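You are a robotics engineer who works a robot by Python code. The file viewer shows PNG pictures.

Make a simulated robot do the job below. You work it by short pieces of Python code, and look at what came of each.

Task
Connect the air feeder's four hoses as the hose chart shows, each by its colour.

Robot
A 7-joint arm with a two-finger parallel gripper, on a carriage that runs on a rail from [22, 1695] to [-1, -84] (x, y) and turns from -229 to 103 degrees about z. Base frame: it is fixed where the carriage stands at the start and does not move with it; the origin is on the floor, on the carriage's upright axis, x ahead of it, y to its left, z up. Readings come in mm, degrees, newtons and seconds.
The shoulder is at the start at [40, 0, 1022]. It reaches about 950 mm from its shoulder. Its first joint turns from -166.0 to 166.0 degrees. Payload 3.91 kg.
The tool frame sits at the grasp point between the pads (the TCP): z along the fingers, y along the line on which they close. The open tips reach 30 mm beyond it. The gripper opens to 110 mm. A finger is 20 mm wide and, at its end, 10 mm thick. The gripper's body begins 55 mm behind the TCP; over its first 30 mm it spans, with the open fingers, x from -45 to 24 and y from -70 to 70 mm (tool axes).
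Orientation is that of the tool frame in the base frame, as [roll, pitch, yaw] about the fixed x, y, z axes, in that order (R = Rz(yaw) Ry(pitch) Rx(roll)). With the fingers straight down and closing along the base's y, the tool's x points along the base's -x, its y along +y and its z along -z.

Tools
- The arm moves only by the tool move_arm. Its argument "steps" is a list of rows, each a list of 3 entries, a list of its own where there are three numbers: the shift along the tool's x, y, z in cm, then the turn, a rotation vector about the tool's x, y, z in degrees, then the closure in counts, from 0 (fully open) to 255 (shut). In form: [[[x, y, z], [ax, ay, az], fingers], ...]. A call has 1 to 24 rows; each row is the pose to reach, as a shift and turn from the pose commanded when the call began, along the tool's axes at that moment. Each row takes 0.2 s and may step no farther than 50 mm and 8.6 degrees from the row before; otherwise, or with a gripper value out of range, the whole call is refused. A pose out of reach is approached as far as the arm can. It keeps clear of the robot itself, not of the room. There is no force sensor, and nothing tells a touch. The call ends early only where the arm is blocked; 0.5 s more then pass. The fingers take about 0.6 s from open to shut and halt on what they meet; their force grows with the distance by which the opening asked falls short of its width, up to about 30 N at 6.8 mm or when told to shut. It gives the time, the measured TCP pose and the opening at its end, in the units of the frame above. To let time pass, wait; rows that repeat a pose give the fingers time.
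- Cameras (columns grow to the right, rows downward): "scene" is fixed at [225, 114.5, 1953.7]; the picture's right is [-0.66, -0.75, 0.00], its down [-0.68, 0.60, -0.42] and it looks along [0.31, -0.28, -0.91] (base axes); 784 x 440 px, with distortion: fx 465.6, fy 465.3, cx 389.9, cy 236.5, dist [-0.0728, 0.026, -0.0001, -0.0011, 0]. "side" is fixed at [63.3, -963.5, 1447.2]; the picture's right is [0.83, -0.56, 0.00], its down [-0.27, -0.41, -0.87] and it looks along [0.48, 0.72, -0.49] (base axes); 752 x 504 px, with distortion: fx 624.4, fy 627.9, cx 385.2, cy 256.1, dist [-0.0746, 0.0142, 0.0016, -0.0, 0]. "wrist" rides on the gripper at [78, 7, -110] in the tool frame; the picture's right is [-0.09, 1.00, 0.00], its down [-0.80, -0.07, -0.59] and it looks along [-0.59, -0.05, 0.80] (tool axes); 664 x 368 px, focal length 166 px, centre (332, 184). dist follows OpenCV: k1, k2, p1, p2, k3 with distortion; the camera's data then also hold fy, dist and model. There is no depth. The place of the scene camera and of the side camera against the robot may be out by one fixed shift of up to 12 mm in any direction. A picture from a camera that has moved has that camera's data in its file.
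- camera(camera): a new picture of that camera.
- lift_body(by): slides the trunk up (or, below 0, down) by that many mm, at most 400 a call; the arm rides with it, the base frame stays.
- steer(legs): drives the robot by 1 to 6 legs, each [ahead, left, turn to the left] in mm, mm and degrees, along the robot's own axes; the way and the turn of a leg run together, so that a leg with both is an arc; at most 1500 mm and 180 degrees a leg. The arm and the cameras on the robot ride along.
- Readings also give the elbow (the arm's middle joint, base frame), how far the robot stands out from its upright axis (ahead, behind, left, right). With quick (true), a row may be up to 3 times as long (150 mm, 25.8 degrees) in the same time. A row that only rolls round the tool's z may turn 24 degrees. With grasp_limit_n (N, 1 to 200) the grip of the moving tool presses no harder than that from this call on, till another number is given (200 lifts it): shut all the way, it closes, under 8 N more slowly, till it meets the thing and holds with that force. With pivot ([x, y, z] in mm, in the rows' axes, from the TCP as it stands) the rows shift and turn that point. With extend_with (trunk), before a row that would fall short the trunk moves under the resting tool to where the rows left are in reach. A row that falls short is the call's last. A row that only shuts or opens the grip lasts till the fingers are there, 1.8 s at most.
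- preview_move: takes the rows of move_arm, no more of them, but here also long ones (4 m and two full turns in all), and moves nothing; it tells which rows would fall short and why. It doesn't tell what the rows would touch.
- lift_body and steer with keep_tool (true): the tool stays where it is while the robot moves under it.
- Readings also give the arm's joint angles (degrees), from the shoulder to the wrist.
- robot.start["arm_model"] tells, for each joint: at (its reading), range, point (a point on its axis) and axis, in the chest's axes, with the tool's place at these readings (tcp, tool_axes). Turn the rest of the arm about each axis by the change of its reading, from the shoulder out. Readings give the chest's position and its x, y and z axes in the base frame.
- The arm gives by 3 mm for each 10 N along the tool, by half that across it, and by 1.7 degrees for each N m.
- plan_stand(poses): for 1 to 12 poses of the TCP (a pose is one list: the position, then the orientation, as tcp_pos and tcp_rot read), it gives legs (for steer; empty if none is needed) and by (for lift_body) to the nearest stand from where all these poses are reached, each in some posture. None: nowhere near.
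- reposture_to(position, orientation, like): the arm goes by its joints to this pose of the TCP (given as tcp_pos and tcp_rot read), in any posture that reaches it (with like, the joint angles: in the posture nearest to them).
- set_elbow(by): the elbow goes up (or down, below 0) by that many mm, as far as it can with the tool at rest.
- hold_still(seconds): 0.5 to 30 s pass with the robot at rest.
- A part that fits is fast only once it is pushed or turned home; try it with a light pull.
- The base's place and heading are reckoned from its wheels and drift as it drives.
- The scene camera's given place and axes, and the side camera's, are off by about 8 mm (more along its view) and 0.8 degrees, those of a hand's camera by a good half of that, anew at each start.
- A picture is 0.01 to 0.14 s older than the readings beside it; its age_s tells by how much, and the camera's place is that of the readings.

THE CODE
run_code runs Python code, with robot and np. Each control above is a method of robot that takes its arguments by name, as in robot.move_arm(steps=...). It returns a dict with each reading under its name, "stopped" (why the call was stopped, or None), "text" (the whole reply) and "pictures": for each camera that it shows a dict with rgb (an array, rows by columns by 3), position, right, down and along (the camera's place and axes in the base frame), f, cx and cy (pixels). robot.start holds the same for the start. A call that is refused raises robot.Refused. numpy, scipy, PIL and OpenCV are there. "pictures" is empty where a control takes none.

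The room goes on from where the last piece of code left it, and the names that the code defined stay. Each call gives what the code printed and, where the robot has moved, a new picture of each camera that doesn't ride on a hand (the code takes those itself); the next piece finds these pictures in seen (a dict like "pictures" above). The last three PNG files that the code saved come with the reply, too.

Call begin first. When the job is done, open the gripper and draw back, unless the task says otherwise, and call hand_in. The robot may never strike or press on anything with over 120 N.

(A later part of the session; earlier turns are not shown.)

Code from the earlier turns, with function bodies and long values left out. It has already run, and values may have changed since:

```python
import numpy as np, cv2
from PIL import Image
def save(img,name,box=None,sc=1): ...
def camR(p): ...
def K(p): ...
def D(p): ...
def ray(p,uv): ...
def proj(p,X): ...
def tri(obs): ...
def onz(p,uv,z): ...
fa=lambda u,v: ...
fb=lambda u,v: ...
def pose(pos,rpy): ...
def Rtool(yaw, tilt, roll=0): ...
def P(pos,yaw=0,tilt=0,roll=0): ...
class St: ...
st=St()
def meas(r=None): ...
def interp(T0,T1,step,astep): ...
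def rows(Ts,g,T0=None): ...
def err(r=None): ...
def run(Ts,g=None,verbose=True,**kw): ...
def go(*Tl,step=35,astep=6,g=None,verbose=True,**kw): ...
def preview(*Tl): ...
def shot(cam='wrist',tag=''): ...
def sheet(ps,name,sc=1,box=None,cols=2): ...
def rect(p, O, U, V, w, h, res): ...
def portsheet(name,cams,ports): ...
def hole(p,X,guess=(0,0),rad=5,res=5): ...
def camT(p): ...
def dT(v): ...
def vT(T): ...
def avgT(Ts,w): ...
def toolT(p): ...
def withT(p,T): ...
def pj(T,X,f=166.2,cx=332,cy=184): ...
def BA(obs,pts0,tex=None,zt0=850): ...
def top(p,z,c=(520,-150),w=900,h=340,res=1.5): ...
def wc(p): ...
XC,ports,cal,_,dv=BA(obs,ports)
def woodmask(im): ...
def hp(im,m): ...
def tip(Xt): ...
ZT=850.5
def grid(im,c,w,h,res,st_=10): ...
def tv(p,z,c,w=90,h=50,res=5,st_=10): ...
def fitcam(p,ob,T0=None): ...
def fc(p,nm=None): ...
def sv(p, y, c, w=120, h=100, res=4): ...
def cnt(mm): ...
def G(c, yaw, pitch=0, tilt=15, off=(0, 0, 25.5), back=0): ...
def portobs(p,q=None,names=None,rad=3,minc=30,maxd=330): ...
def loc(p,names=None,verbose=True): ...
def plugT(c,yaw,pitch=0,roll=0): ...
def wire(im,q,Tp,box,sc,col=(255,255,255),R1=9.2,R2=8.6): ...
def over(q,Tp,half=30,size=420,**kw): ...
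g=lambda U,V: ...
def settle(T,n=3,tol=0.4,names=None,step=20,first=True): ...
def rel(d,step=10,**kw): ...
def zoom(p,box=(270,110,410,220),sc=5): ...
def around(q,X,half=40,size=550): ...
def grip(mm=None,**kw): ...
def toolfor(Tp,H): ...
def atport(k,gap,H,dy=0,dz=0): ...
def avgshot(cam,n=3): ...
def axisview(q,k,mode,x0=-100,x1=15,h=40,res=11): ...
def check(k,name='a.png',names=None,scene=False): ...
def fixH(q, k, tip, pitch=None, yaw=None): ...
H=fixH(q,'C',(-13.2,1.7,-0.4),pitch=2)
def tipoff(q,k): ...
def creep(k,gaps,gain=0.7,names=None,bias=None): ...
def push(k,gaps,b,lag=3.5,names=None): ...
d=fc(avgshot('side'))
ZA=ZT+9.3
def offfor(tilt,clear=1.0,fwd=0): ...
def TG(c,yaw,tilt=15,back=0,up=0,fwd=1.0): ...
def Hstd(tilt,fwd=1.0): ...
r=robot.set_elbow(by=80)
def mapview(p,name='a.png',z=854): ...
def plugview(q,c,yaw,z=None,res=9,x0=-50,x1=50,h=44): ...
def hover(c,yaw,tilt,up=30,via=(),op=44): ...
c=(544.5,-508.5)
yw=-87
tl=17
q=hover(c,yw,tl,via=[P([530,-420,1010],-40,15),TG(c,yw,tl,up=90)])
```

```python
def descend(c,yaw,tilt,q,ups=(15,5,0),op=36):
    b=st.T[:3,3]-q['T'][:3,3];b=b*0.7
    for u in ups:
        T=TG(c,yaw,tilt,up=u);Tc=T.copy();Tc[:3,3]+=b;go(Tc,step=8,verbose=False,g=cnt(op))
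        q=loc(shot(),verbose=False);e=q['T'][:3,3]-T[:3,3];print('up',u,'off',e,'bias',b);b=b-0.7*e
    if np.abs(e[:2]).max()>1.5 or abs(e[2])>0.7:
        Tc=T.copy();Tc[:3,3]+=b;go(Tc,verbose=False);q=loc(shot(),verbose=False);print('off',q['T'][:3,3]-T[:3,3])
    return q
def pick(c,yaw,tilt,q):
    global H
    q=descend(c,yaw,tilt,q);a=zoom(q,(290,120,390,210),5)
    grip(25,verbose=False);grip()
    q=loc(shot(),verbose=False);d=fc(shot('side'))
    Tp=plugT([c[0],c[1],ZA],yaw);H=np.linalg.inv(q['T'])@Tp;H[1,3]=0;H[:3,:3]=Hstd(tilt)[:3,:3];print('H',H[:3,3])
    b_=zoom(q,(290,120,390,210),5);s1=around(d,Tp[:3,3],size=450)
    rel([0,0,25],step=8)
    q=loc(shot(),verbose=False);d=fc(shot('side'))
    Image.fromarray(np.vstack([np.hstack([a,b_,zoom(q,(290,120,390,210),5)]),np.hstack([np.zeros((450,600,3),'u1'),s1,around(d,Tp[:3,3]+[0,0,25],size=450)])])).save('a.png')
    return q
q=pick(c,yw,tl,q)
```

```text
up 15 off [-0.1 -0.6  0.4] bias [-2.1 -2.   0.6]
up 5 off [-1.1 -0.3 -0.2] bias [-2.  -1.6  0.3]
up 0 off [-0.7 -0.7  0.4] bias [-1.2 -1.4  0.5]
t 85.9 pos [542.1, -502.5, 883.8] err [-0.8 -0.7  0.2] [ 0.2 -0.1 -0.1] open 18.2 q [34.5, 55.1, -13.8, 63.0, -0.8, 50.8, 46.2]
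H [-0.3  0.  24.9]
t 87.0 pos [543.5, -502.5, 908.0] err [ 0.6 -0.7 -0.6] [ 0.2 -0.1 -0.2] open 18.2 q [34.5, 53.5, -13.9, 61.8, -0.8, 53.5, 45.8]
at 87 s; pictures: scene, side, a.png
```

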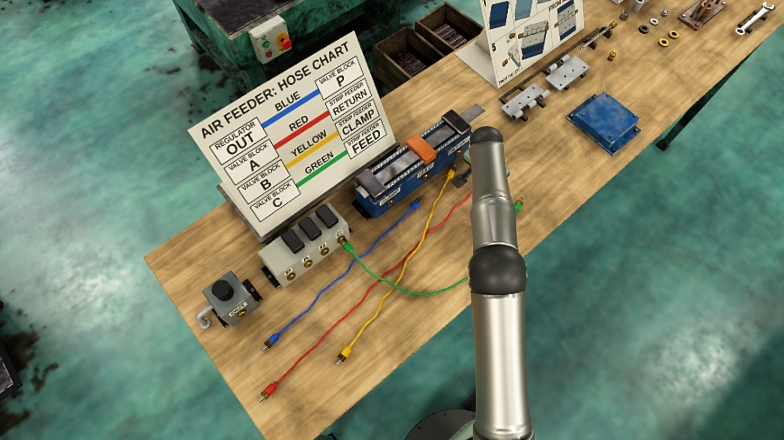

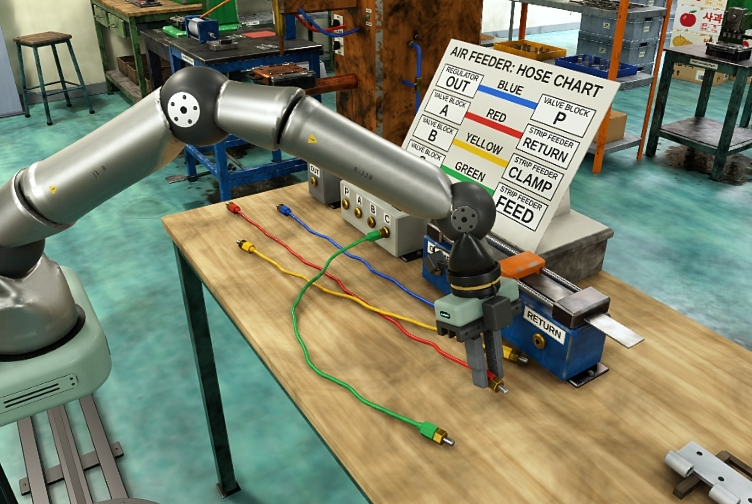

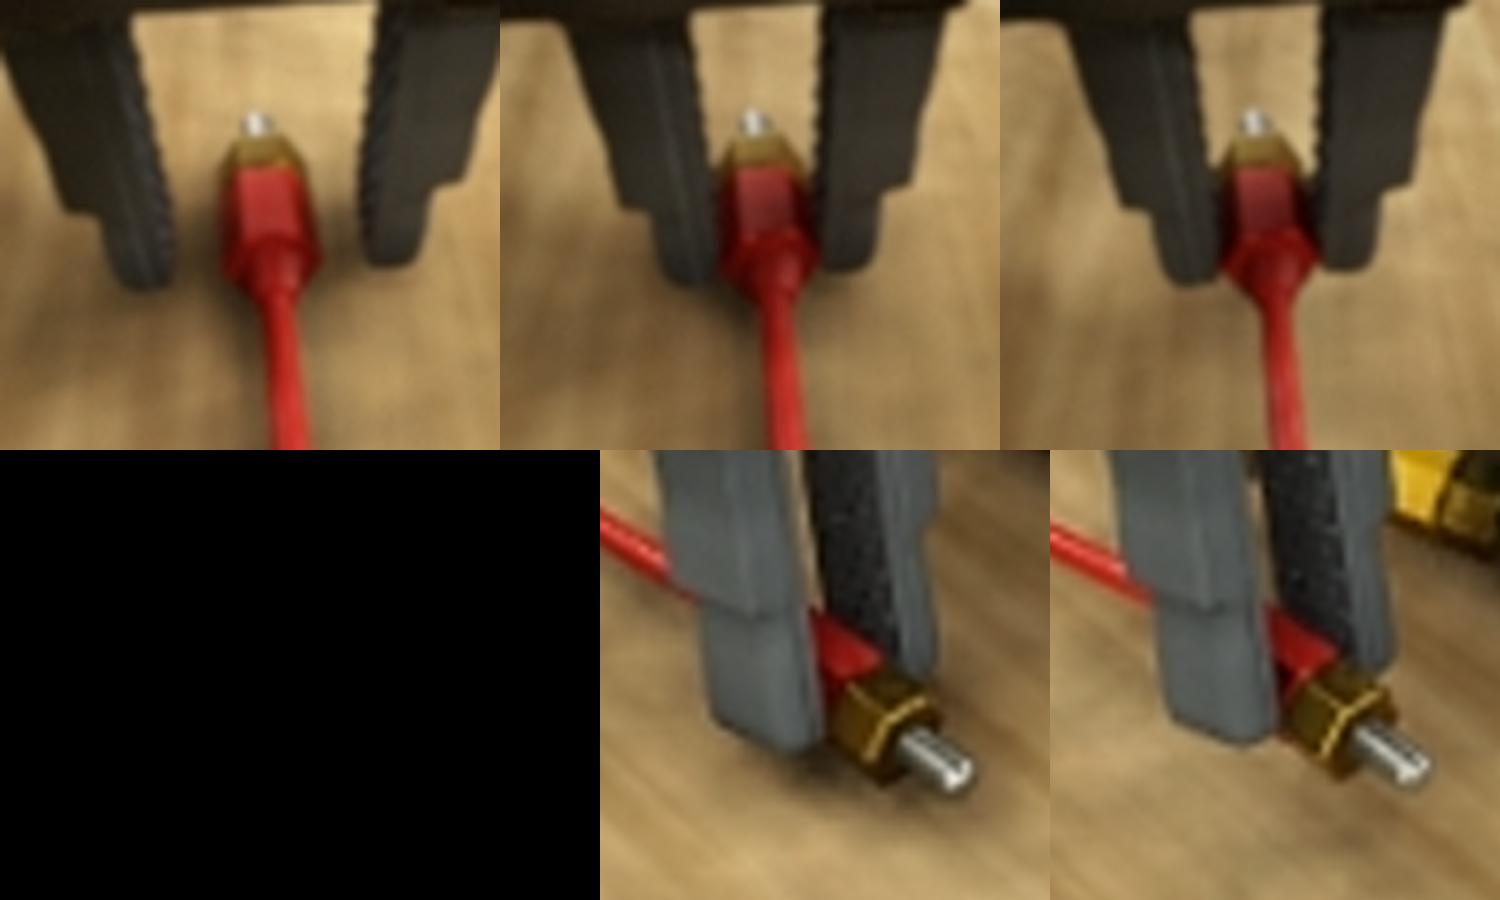

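```python
def approach(k,via,gap=14,step=20,astep=7):
    plan=[toolfor(T,H) for T in via]+[atport(k,gap+8,H),atport(k,gap,H)]
    pv=preview(*plan);print(pv)
    if 'every row' not in pv: return
    go(*plan,step=step,astep=astep)
    return check(k)
k='RETURN'
q,d=approach(k,[plugT([548,-508,905],-70),plugT([565,-504,905],-10)])
```

```text
every row is in reach
t 90.4 pos [586.7, -502.0, 923.4] err [ 0.7 -0.3 -0.5] [-0.1  0.4 -0.2] open 18.2 q [53.4, 59.7, 19.3, 48.6, -5.7, 60.9, -42.0]
103 ['FEED', 'CLAMP'] res [0.03, -0.03, -0.04, 0.02] tcp-cmd [ 1.1  0.  -1.1]
model tip along,left,up [-13.   -0.2  -1.3]
at 91 s; pictures: scene, side, a.png
```

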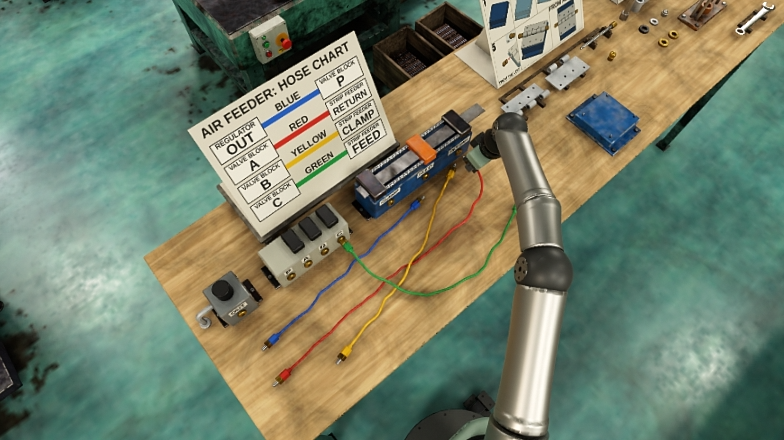

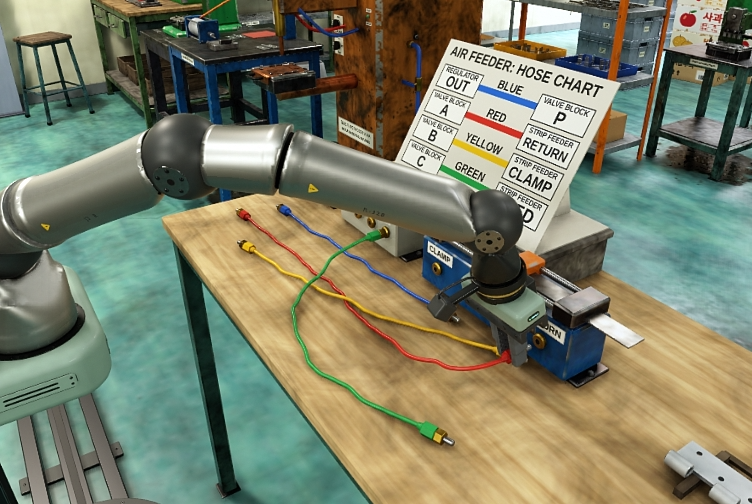

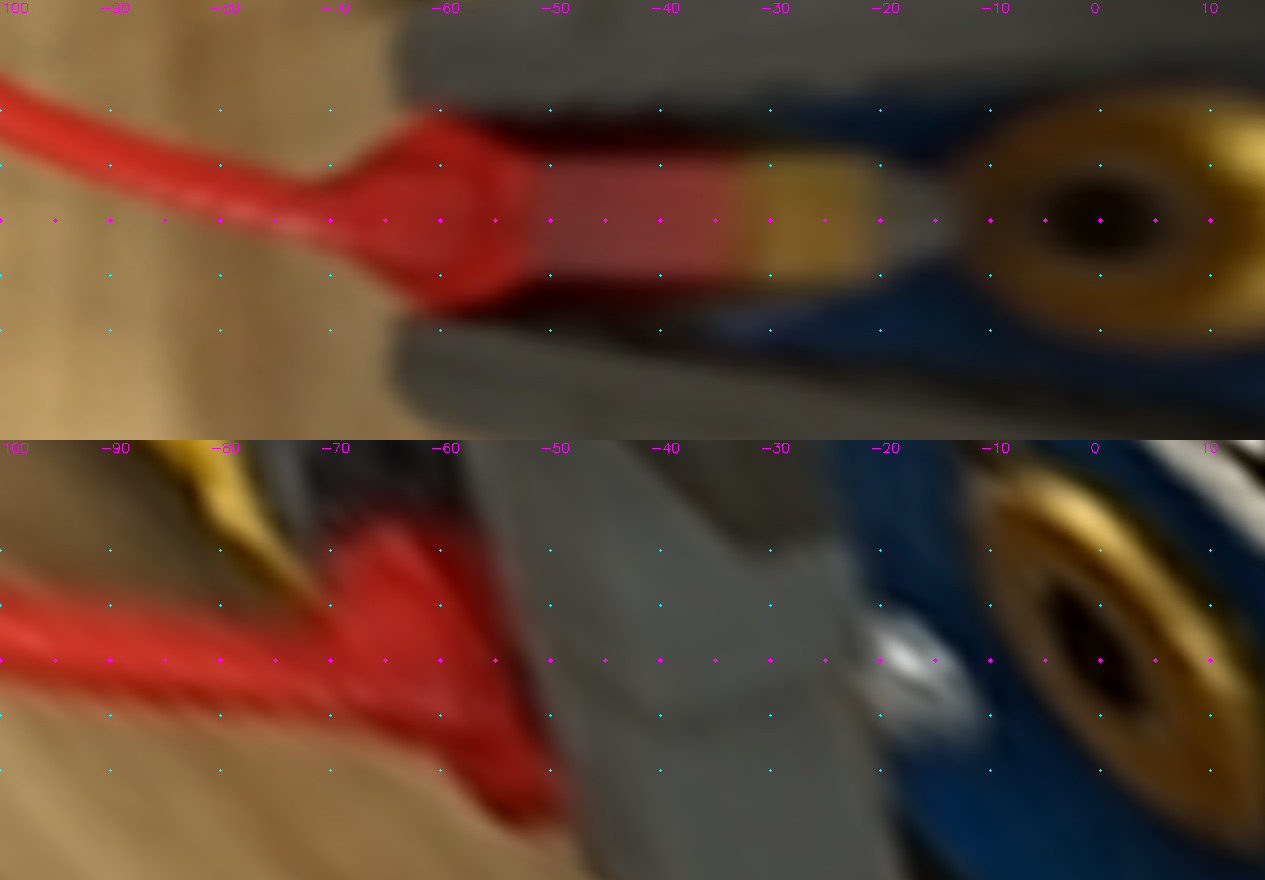

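```python
H=fixH(q,k,(-13.5,-0.1,-2.0))
q,b=creep(k,[12,9,6,3],bias=[0,0,1])
q,d=check(k)
```

```text
105 gap asked 12 tip [-11.   -0.4   0.4] bias [0. 0. 1.] open 18.2 reading err [ 1.3 -0.4 -0.6]
106 gap asked 9 tip [-8.1  0.4  0.1] bias [0.  0.3 0.7] open 18.2 reading err [ 1.5 -1.2 -1. ]
107 gap asked 6 tip [-5.8 -0.2 -0.2] bias [-0.  -0.   0.6] open 18.2 reading err [ 0.   0.4 -0.5]
108 gap asked 3 tip [-3.2  0.2  0.5] bias [0.  0.1 0.8] open 18.2 reading err [-0.1 -0.8 -0.9]
109 ['FEED', 'CLAMP'] res [-0.04, 0.02, 0.02, -0.03] tcp-cmd [-0.   0.  -0.2]
model tip along,left,up [-3.1  0.2  0.4]
at 94 s; pictures: scene, side, a.png
```

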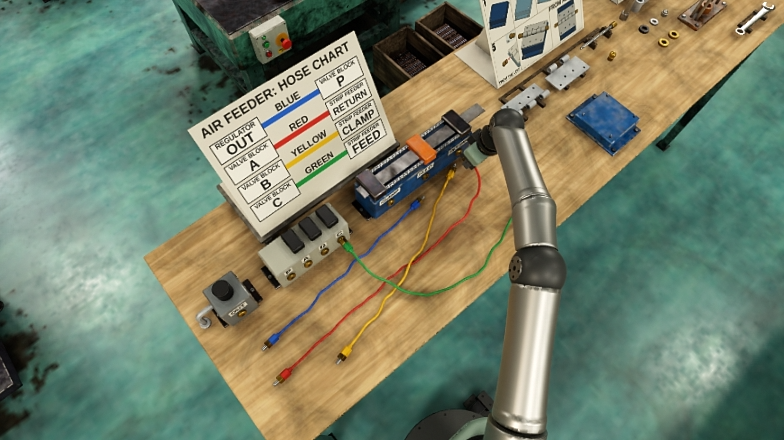

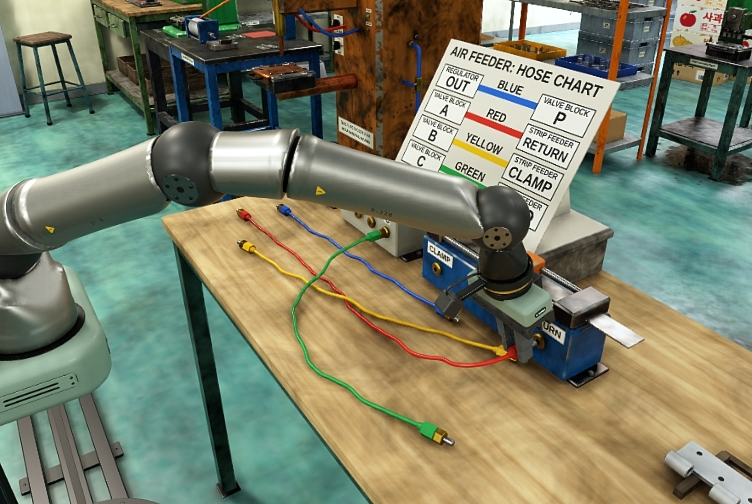

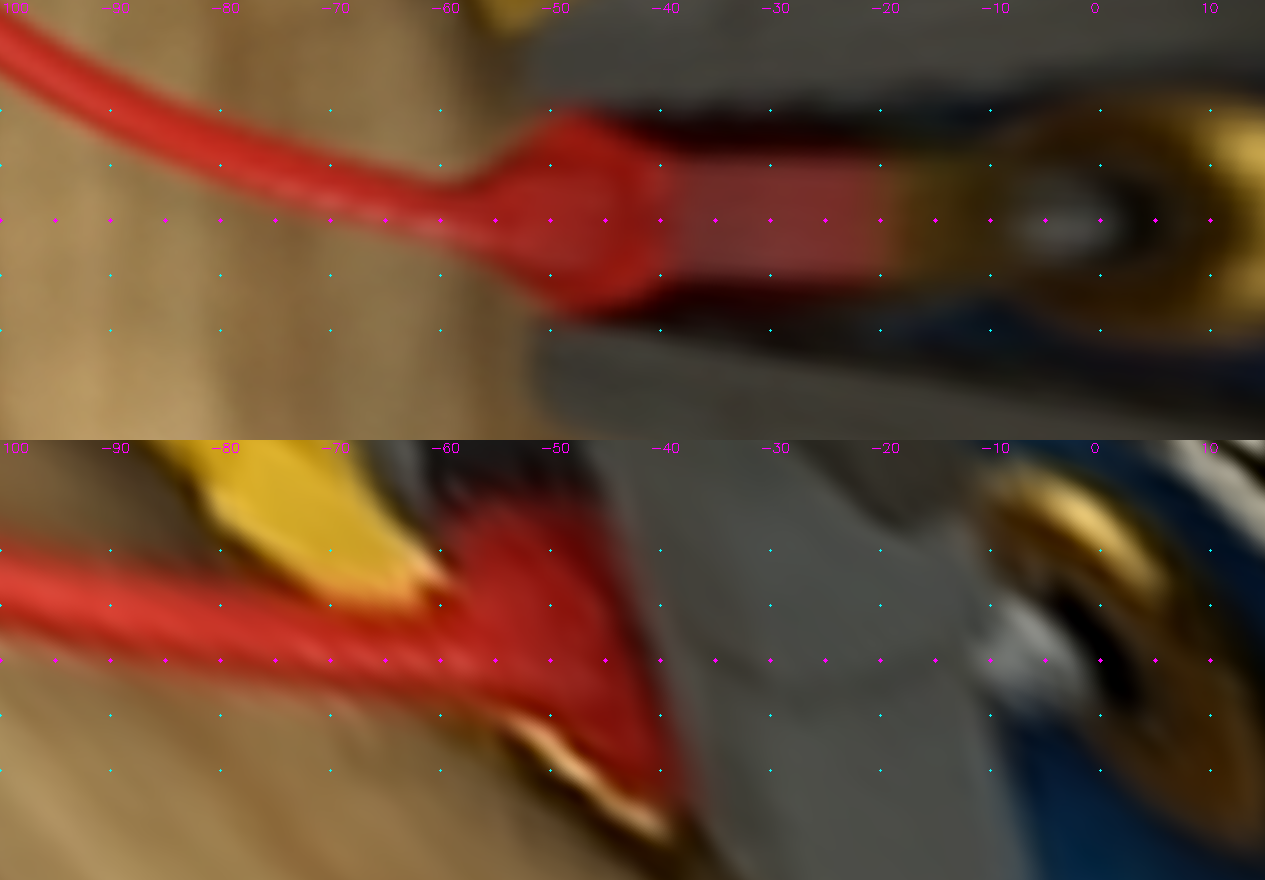

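```python
b=b+[0,0,0.2]
qa=q
q=push(k,[0,-3,-6],b,lag=3.2)
if tipoff(q,k)[0]>3.5: q=push(k,[-9,-12,-14,-16,-18,-19,-20,-21,-22,-23],b,lag=7.6)
q,d=check(k)
Image.fromarray(np.hstack([zoom(x,(310,135,370,210),7) for x in (qa,q)])).save('b.png')
```

```text
111 depth asked 0 tip [0.3 0.1 1. ] open 18.2 reading err [0.4 0.8 1.2] [-0.2  0.2  0. ]
112 depth asked 3 tip [ 2.5 -0.3  0.5] open 18.2 reading err [-0.1 -0.4  0.5] [-0.1  0.2  0.1]
113 depth asked 6 tip [ 4.4 -0.2  0.5] open 18.2 reading err [-2.4 -0.4 -0.1] [0.1 0.4 0.3]
114 depth asked 9 tip [7.6 0.1 0.3] open 18.2 reading err [-0.8  0.5  1. ] [0.  0.5 0.1]
115 depth asked 12 tip [9.  0.1 0.3] open 18.2 reading err [-3.  -0.6  0.7] [0.1 0.7 0.3]
116 depth asked 14 tip [10.2  0.2  0.3] open 18.2 reading err [-3.  -0.5  1.2] [0.2 0.8 0.6]
117 depth asked 16 tip [11.3  0.4 -0.1] open 18.2 reading err [-4.3 -0.  -0.1] [0.2 0.9 0.2]
118 depth asked 18 tip [11.3  0.5 -0.2] open 18.2 reading err [-6.3 -0.  -0.1] [0.2 0.9 0.1]
119 depth asked 19 tip [14.5  0.1  0.2] open 18.2 reading err [-4.8  0.   0.3] [0.2 0.6 0.1]
120 depth asked 20 tip [15.3  0.2 -0. ] open 18.2 reading err [-6.2  1.5  0.3] [0.3 0.7 0.1]
121 depth asked 21 tip [15.4  0.3  0. ] open 18.2 reading err [-7.2  1.5  0.3] [0.2 0.8 0.2]
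122 depth asked 22 tip [15.3  0.1  0.1] open 18.2 reading err [-8.1  1.4  0.3] [0.2 0.9 0.2]
123 depth asked 23 tip [15.2  0.1  0. ] open 18.2 reading err [-9.1  1.5  0.3] [ 0.3  0.9 -0. ]
lagging
124 ['FEED', 'CLAMP'] res [-0.06, -0.03, 0.04, 0.01] tcp-cmd [-7.6  0.  -0.1]
model tip along,left,up [15.2  0.1  0. ]
at 100 s; pictures: scene, side, a.png, b.png
```

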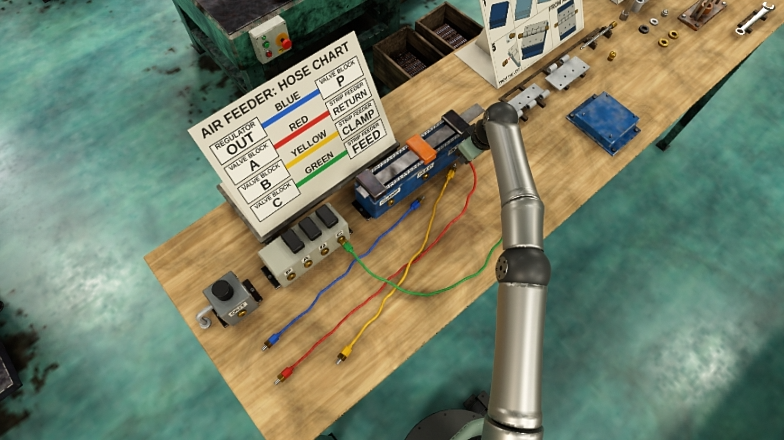

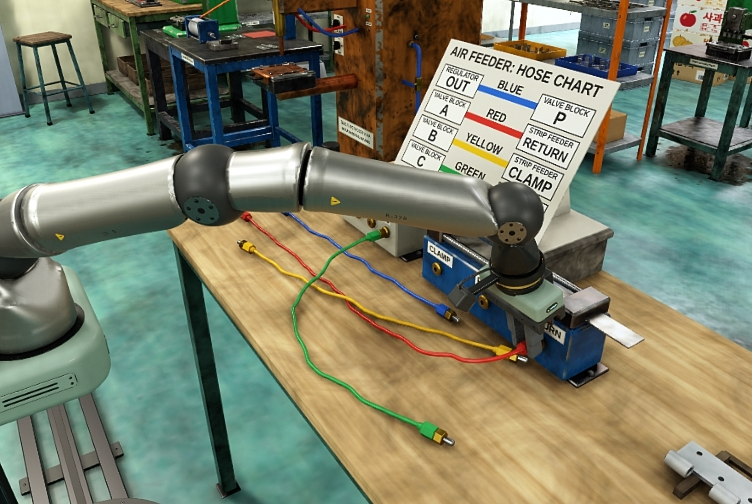

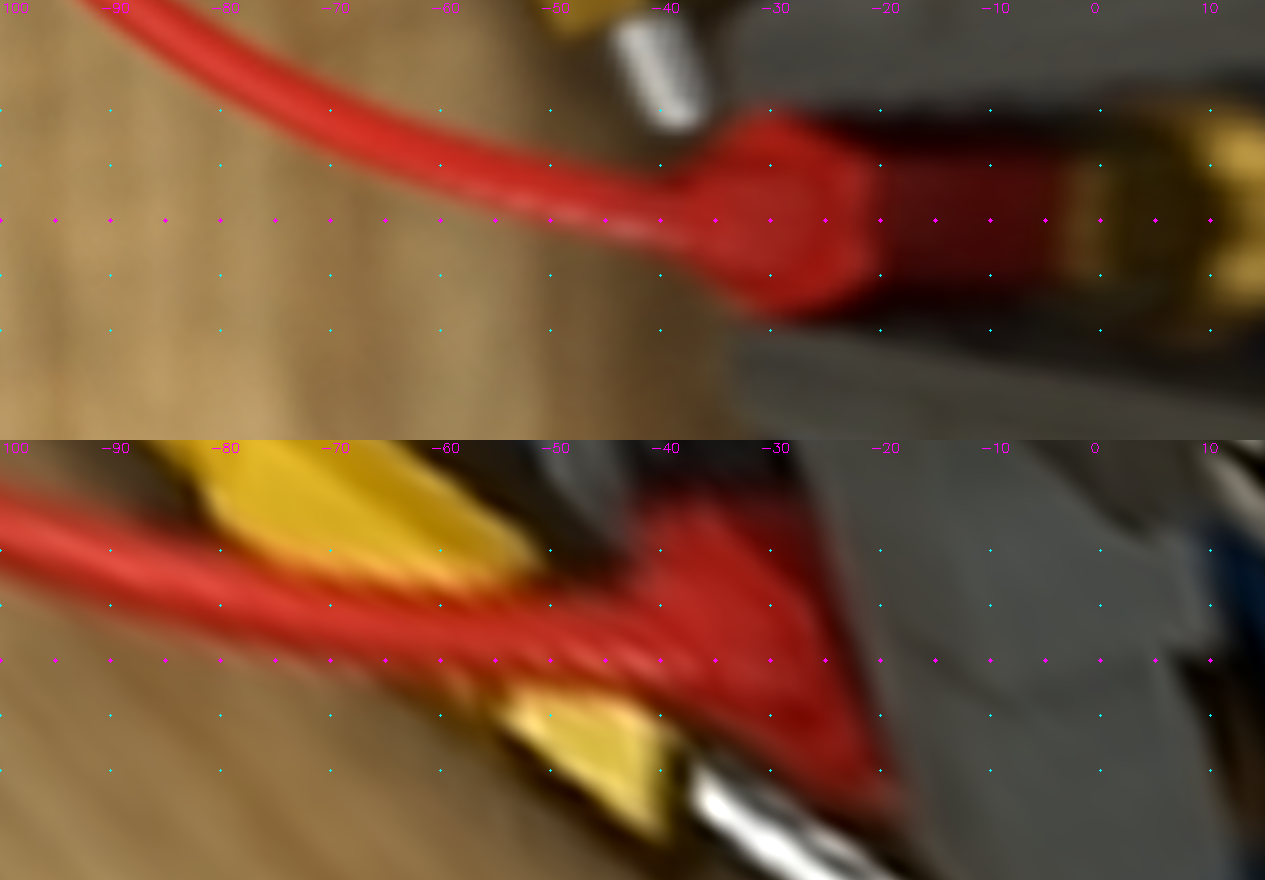

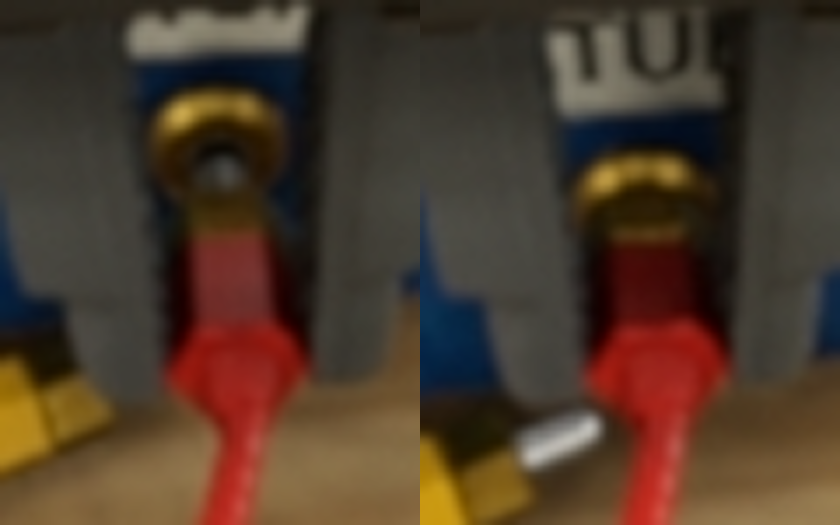

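```python
def finish(k,q,b,op=32):
    dep=tipoff(q,k)[0]
    q=push(k,[-dep-2,-dep+2.5,-dep],b,lag=20)
    if abs(tipoff(q,k)[0]-dep)>0.9: print('MOVED on pull');return False
    grip(op,verbose=False);rel(-50*st.T[:3,2],step=14)
    d=fc(avgshot('side'));q=loc(avgshot('wrist',2),[n for n in ports if n!=k and n not in done])
    done.append(k)
    Image.fromarray(np.vstack([axisview(q,k,'y',x0=-70),axisview(d,k,'z',x0=-70)])).save('b.png');return True
done=['C']
_portobs=portobs
def portobs(p,q=None,names=None,**kw):
    ns=[n for n in (names or ports) if n not in done]
    return _portobs(p,q,ns,**kw) if ns else []
if finish(k,q,b):
    go(P([540,-470,1030],0,17),P([400,-150,1100],20,15),P([330,150,1100],60,15),astep=8)
    Image.fromarray(np.vstack([mapview(fc(shot('scene')),None),mapview(fc(shot('side')),None)])).save('a.png')
```

```text
126 depth asked 17.163876723275763 tip [15.  -0.   0.2] open 18.2 reading err [-3.4  1.7 -0. ] [-0.1  0.5 -0.2]
127 depth asked 12.663876723275763 tip [14.7 -0.2  0.4] open 18.2 reading err [1.6 1.7 0.2] [-0.3 -0.3 -0.2]
128 depth asked 15.163876723275763 tip [14.9 -0.1  0.3] open 18.2 reading err [-0.8  1.7  0.3] [-0.1  0.  -0.2]
t 103.7 pos [602.9, -501.0, 974.2] err [1.9 1.1 1.2] [-0.1  0.  -0.2] open 31.6 q [51.0, 60.4, 18.9, 38.5, -5.3, 69.5, -41.1]
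130 ['FEED', 'CLAMP'] res [0.01, -0.01, -0.01, 0.0] tcp-cmd [1.4 0.5 0.9]
t 109.4 pos [331.0, 148.8, 1099.1] err [ 1.  -1.2 -0.9] [-0.  -0.2  0.2] open 31.6 q [21.9, -19.7, 34.1, 127.8, 25.4, 60.6, -59.6]
at 109 s; pictures: scene, side, b.png, a.png
```

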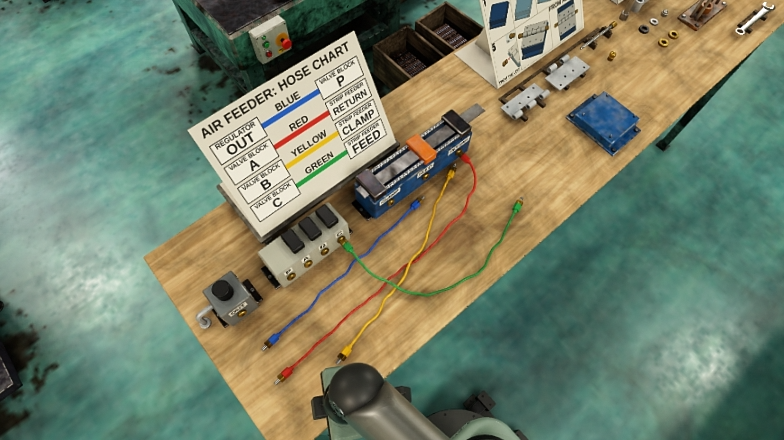

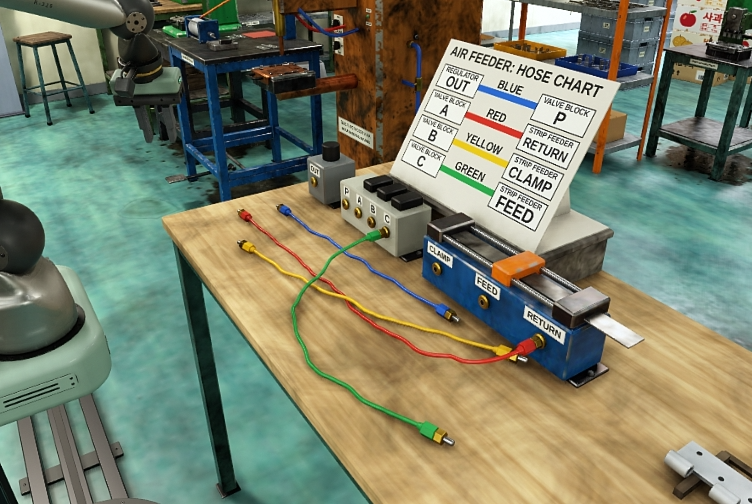

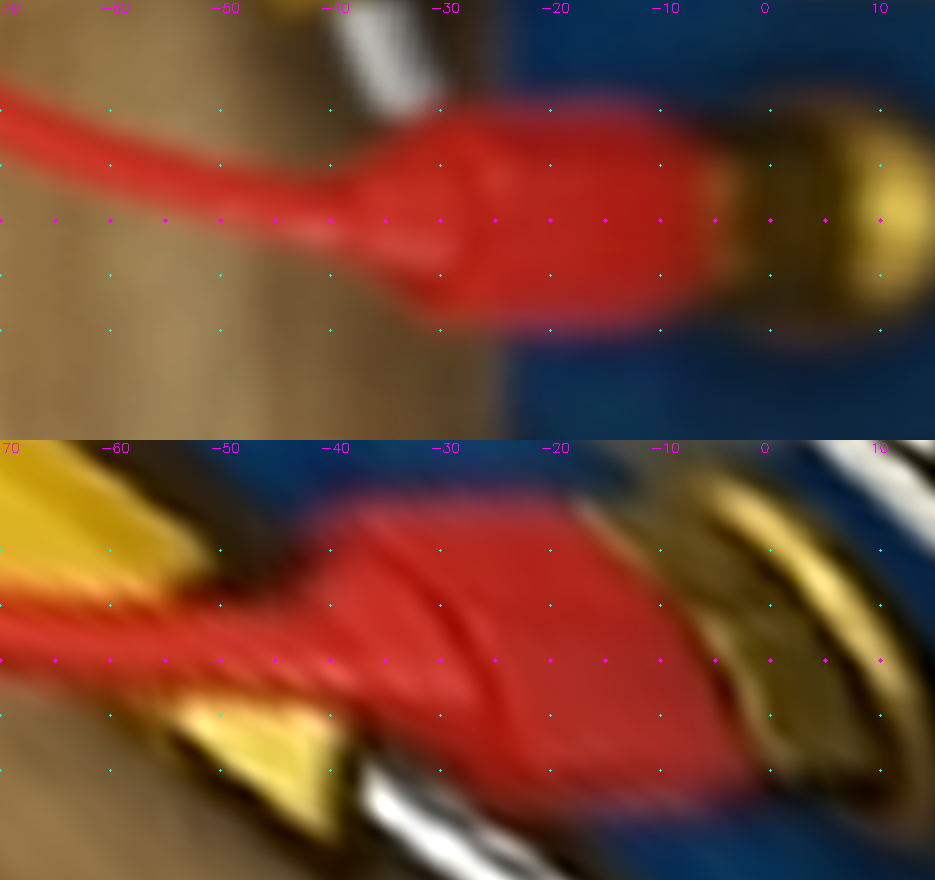

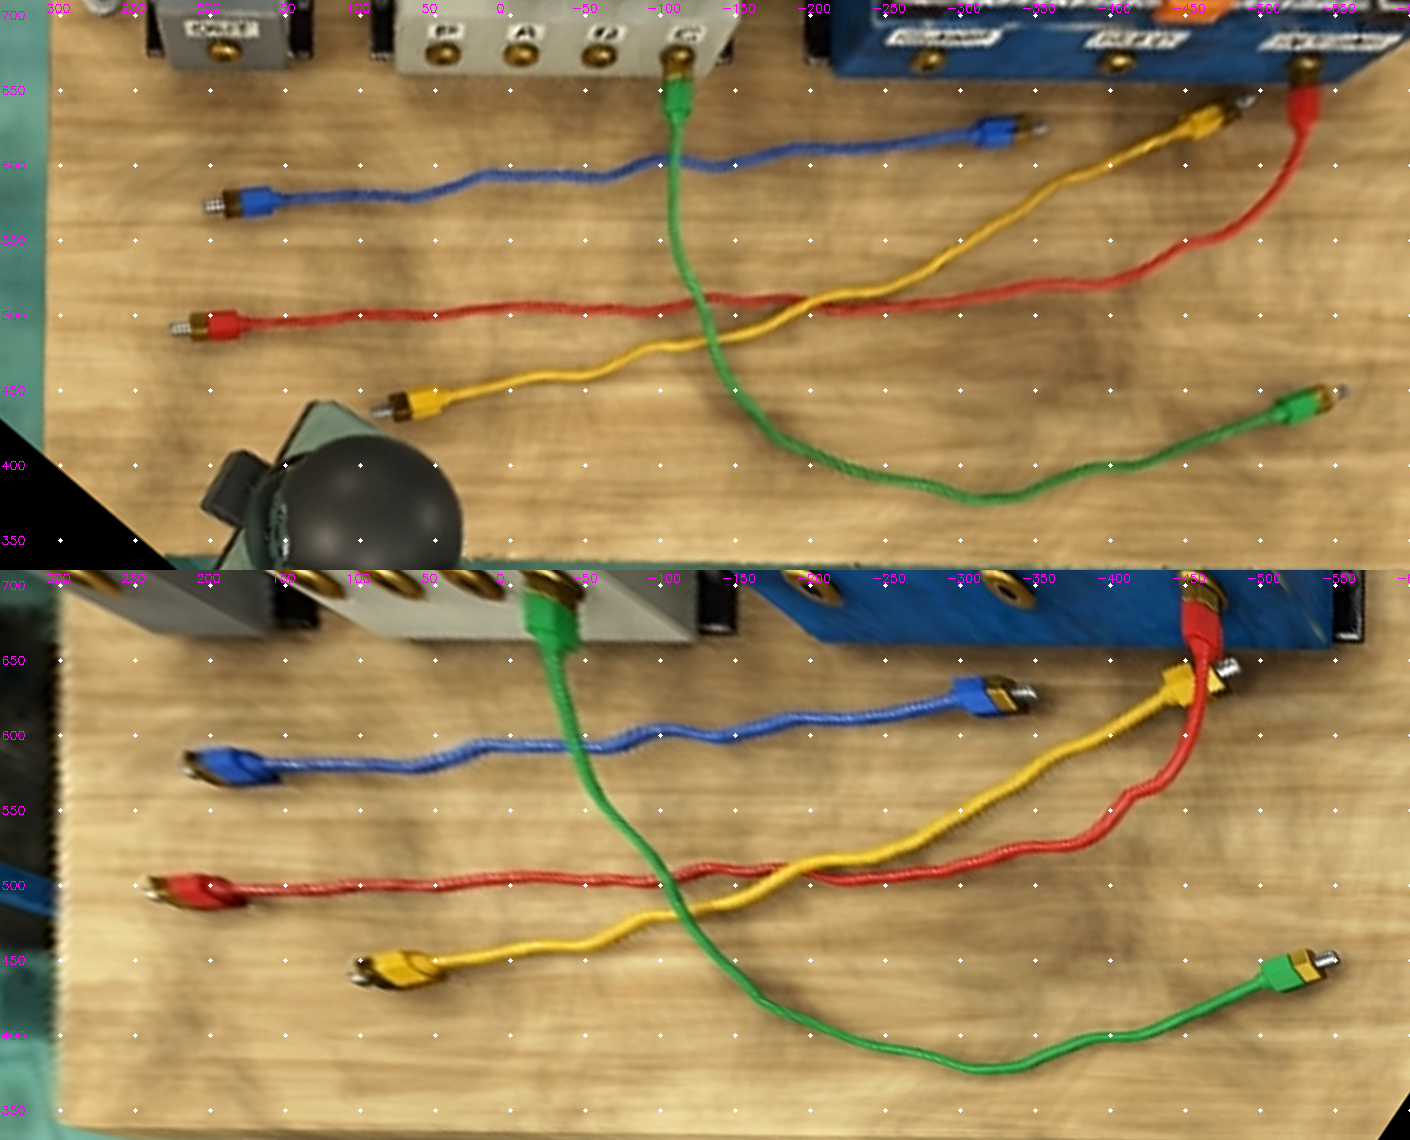

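```python
c=(439,61);yw=101.5;tl=15
q=hover(c,yw,tl,via=[TG(c,yw,tl,up=110)])
```

```text
every row is in reach
t 111.7 pos [438.8, 51.4, 912.1] err [-1.6 -2.5 -1. ] [0.2 0.2 0.2] open 44.1 q [22.1, 20.7, 25.3, 122.8, 9.3, 41.5, -106.9]
133 ['P'] res [-0.01, -0.01] tcp-cmd [-0.2 -2.6 -0.9]
at 112 s; pictures: scene, side, a.png
```

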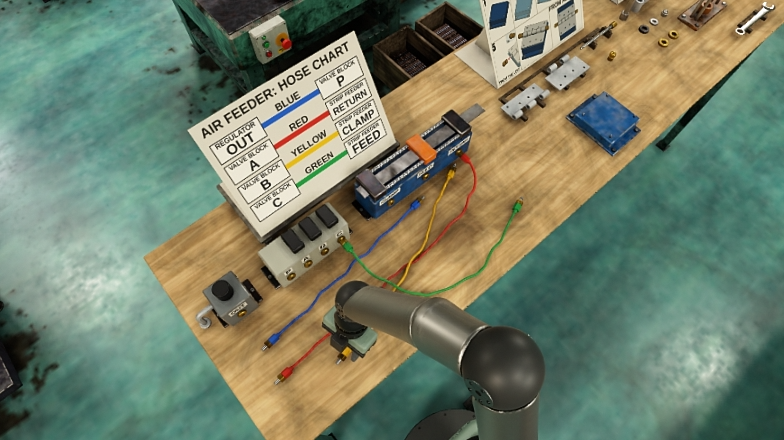

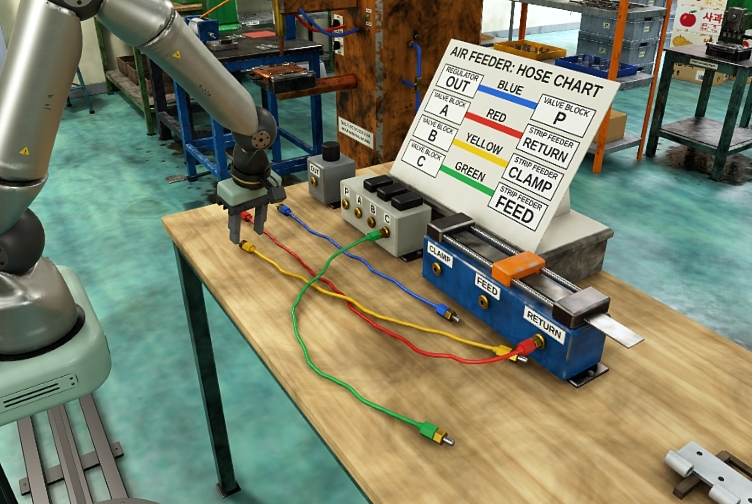

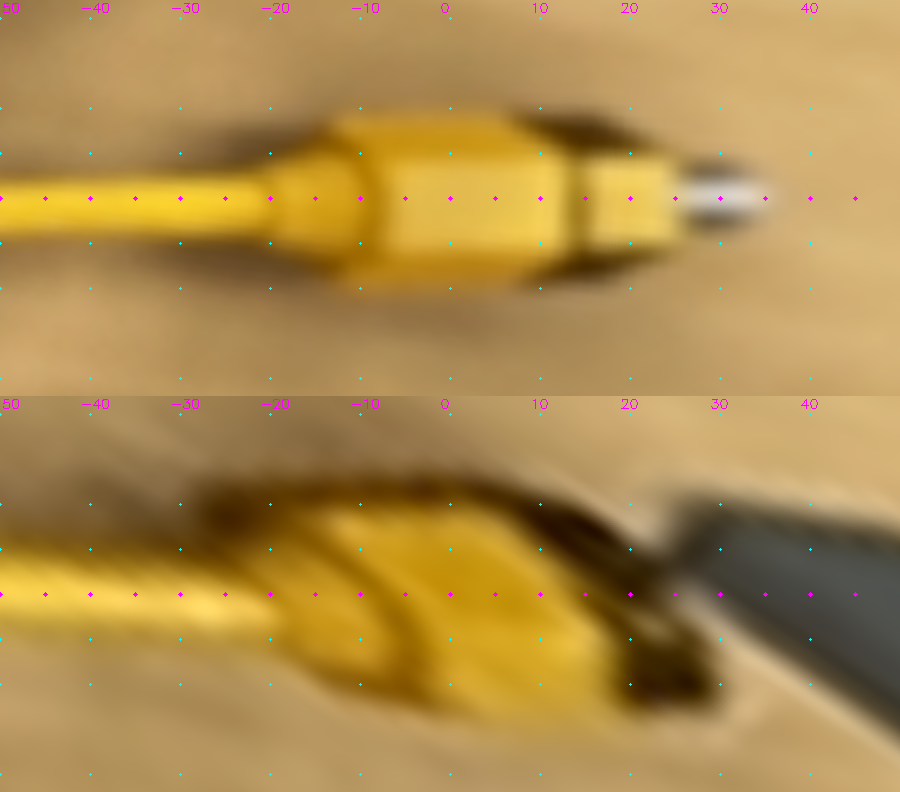

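```python
def adj(c,yaw,along,left):
    a=np.radians(yaw);return (c[0]+along*np.cos(a)-left*np.sin(a),c[1]+along*np.sin(a)+left*np.cos(a))
c=adj(c,yw,-2.7,-0.3);yw=102.2
q=pick(c,yw,tl,q)
if 15<st.last['opening']<20:
    go(toolfor(plugT([405,195,885],102),H),step=15)
    Image.fromarray(np.vstack([mapview(fc(shot('scene')),None),mapview(fc(shot('side')),None)])).save('b.png')
```

```text
up 15 off [-0.1  0.7 -0.3] bias [0.2 1.8 0.6]
up 5 off [ 0.9  1.1 -0.8] bias [0.2 1.3 0.8]
up 0 off [0.2 0.6 0.3] bias [-0.4  0.5  1.4]
t 115.0 pos [441.2, 53.1, 882.7] err [ 0.3  1.2 -1.7] [-0.   0.1 -0.1] open 18.4 q [21.2, 24.4, 24.7, 123.5, 8.0, 37.2, -106.9]
H [-0.3  0.  24.5]
t 116.2 pos [441.6, 50.8, 910.5] err [ 0.7 -1.1  1.1] [-0.   0.1 -0.1] open 18.4 q [22.3, 21.1, 25.5, 122.6, 8.9, 41.3, -107.1]
t 118.6 pos [407.2, 188.3, 910.1] err [ 0.8 -0.2  1.5] [-0.   0.1  0.1] open 18.4 q [5.6, 20.5, 29.1, 124.7, 8.7, 35.1, -87.5]
at 119 s; pictures: scene, side, a.png, b.png
```

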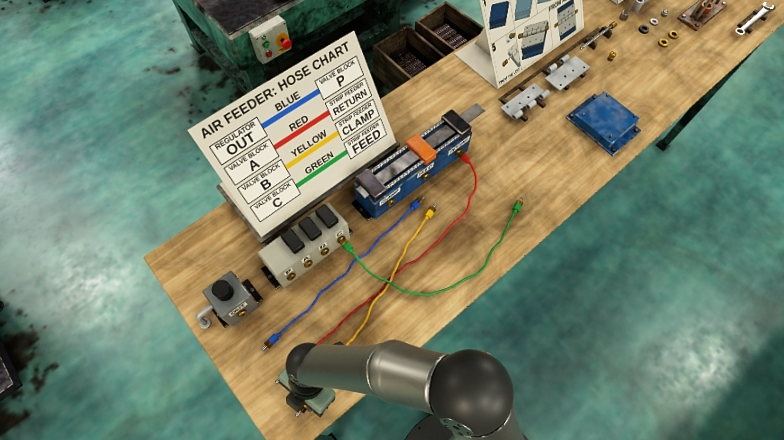

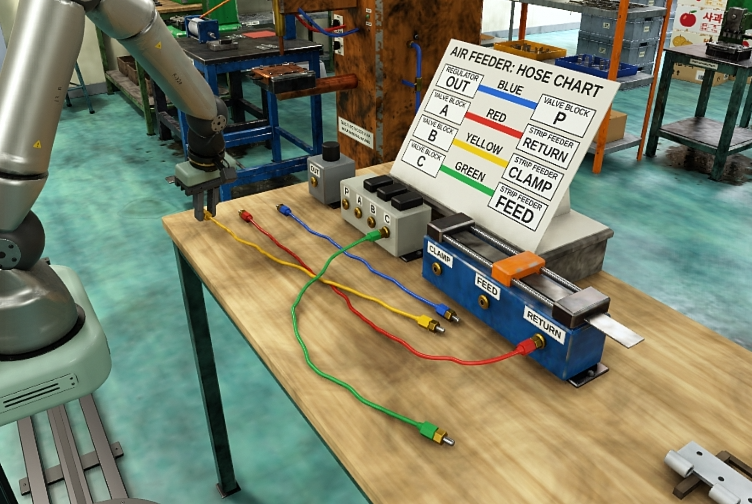

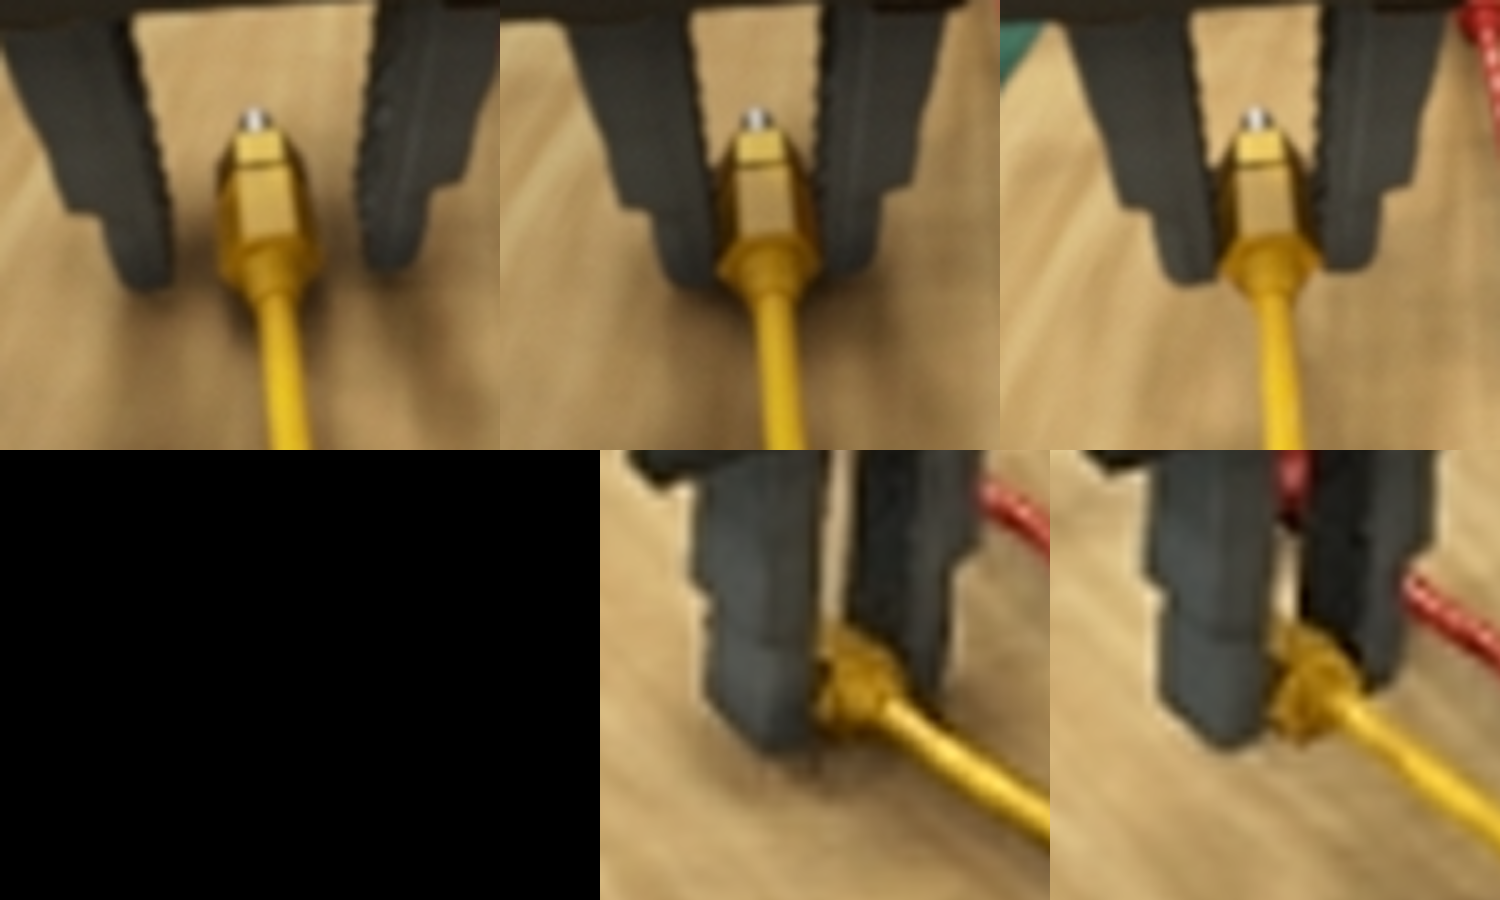

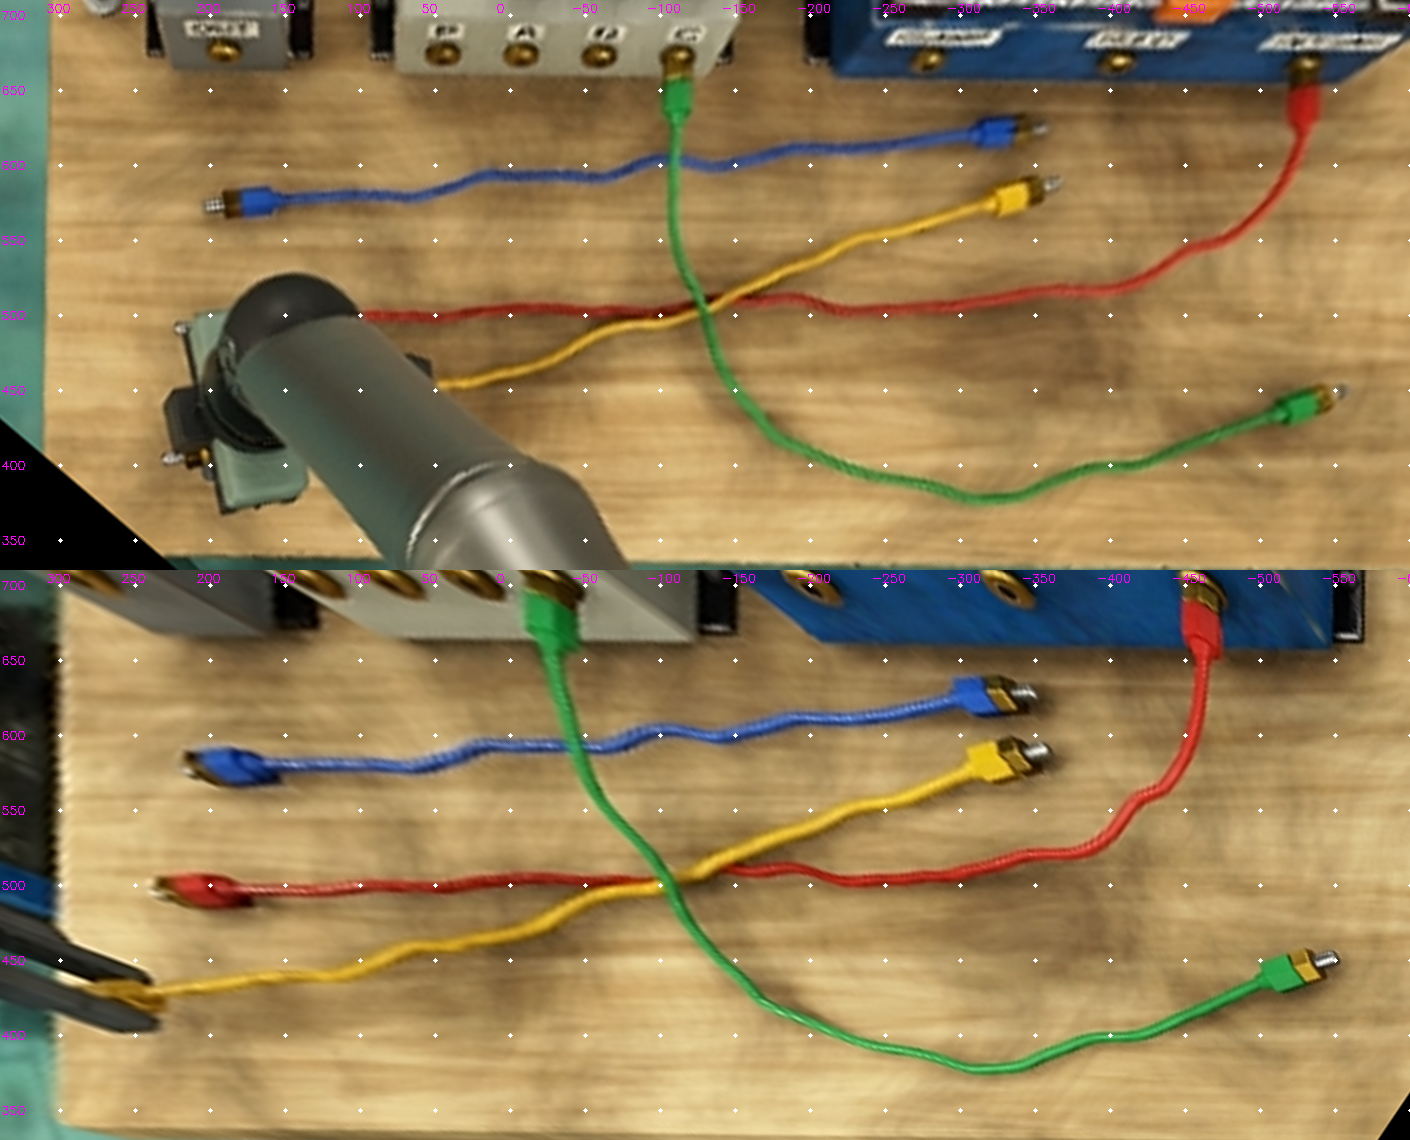

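```python
go(toolfor(plugT([395,240,880],102),H),step=15)
go(toolfor(plugT([395,240,ZA+1.5],102),H),step=7)
grip(36);rel([0,0,70],step=20)
go(P([380,230,1040],70,15),astep=8)
Image.fromarray(np.vstack([mapview(fc(shot('scene')),None,ZA),mapview(fc(shot('side')),None,ZA)])).save('b.png')
```

```text
t 119.8 pos [397.9, 233.2, 903.3] err [ 1.5 -0.3 -0.3] [-0.   0.1  0.2] open 18.4 q [-1.2, 22.3, 28.9, 123.2, 7.1, 33.2, -80.1]
t 120.8 pos [397.3, 232.0, 884.7] err [ 0.9 -1.5 -0.2] [0.2 0.1 0.1] open 18.4 q [-1.7, 24.6, 28.3, 123.9, 6.3, 30.4, -80.1]
t 121.4 pos [397.2, 231.9, 884.7] err [ 0.8 -1.6 -0.2] [0.2 0.1 0.1] open 35.7 q [-1.7, 24.6, 28.3, 123.9, 6.3, 30.4, -80.1]
t 122.7 pos [397.1, 233.4, 955.2] err [ 0.7 -0.1  0.3] [0.2 0.1 0.1] open 35.7 q [1.1, 16.3, 30.9, 120.8, 9.4, 41.3, -80.5]
t 123.9 pos [380.8, 227.5, 1039.4] err [ 0.8 -2.5 -0.6] [ 0.1 -0.3 -0.4] open 35.7 q [-1.3, 1.2, 28.0, 121.9, 12.8, 46.0, -48.5]
at 124 s; pictures: scene, side, b.png
```

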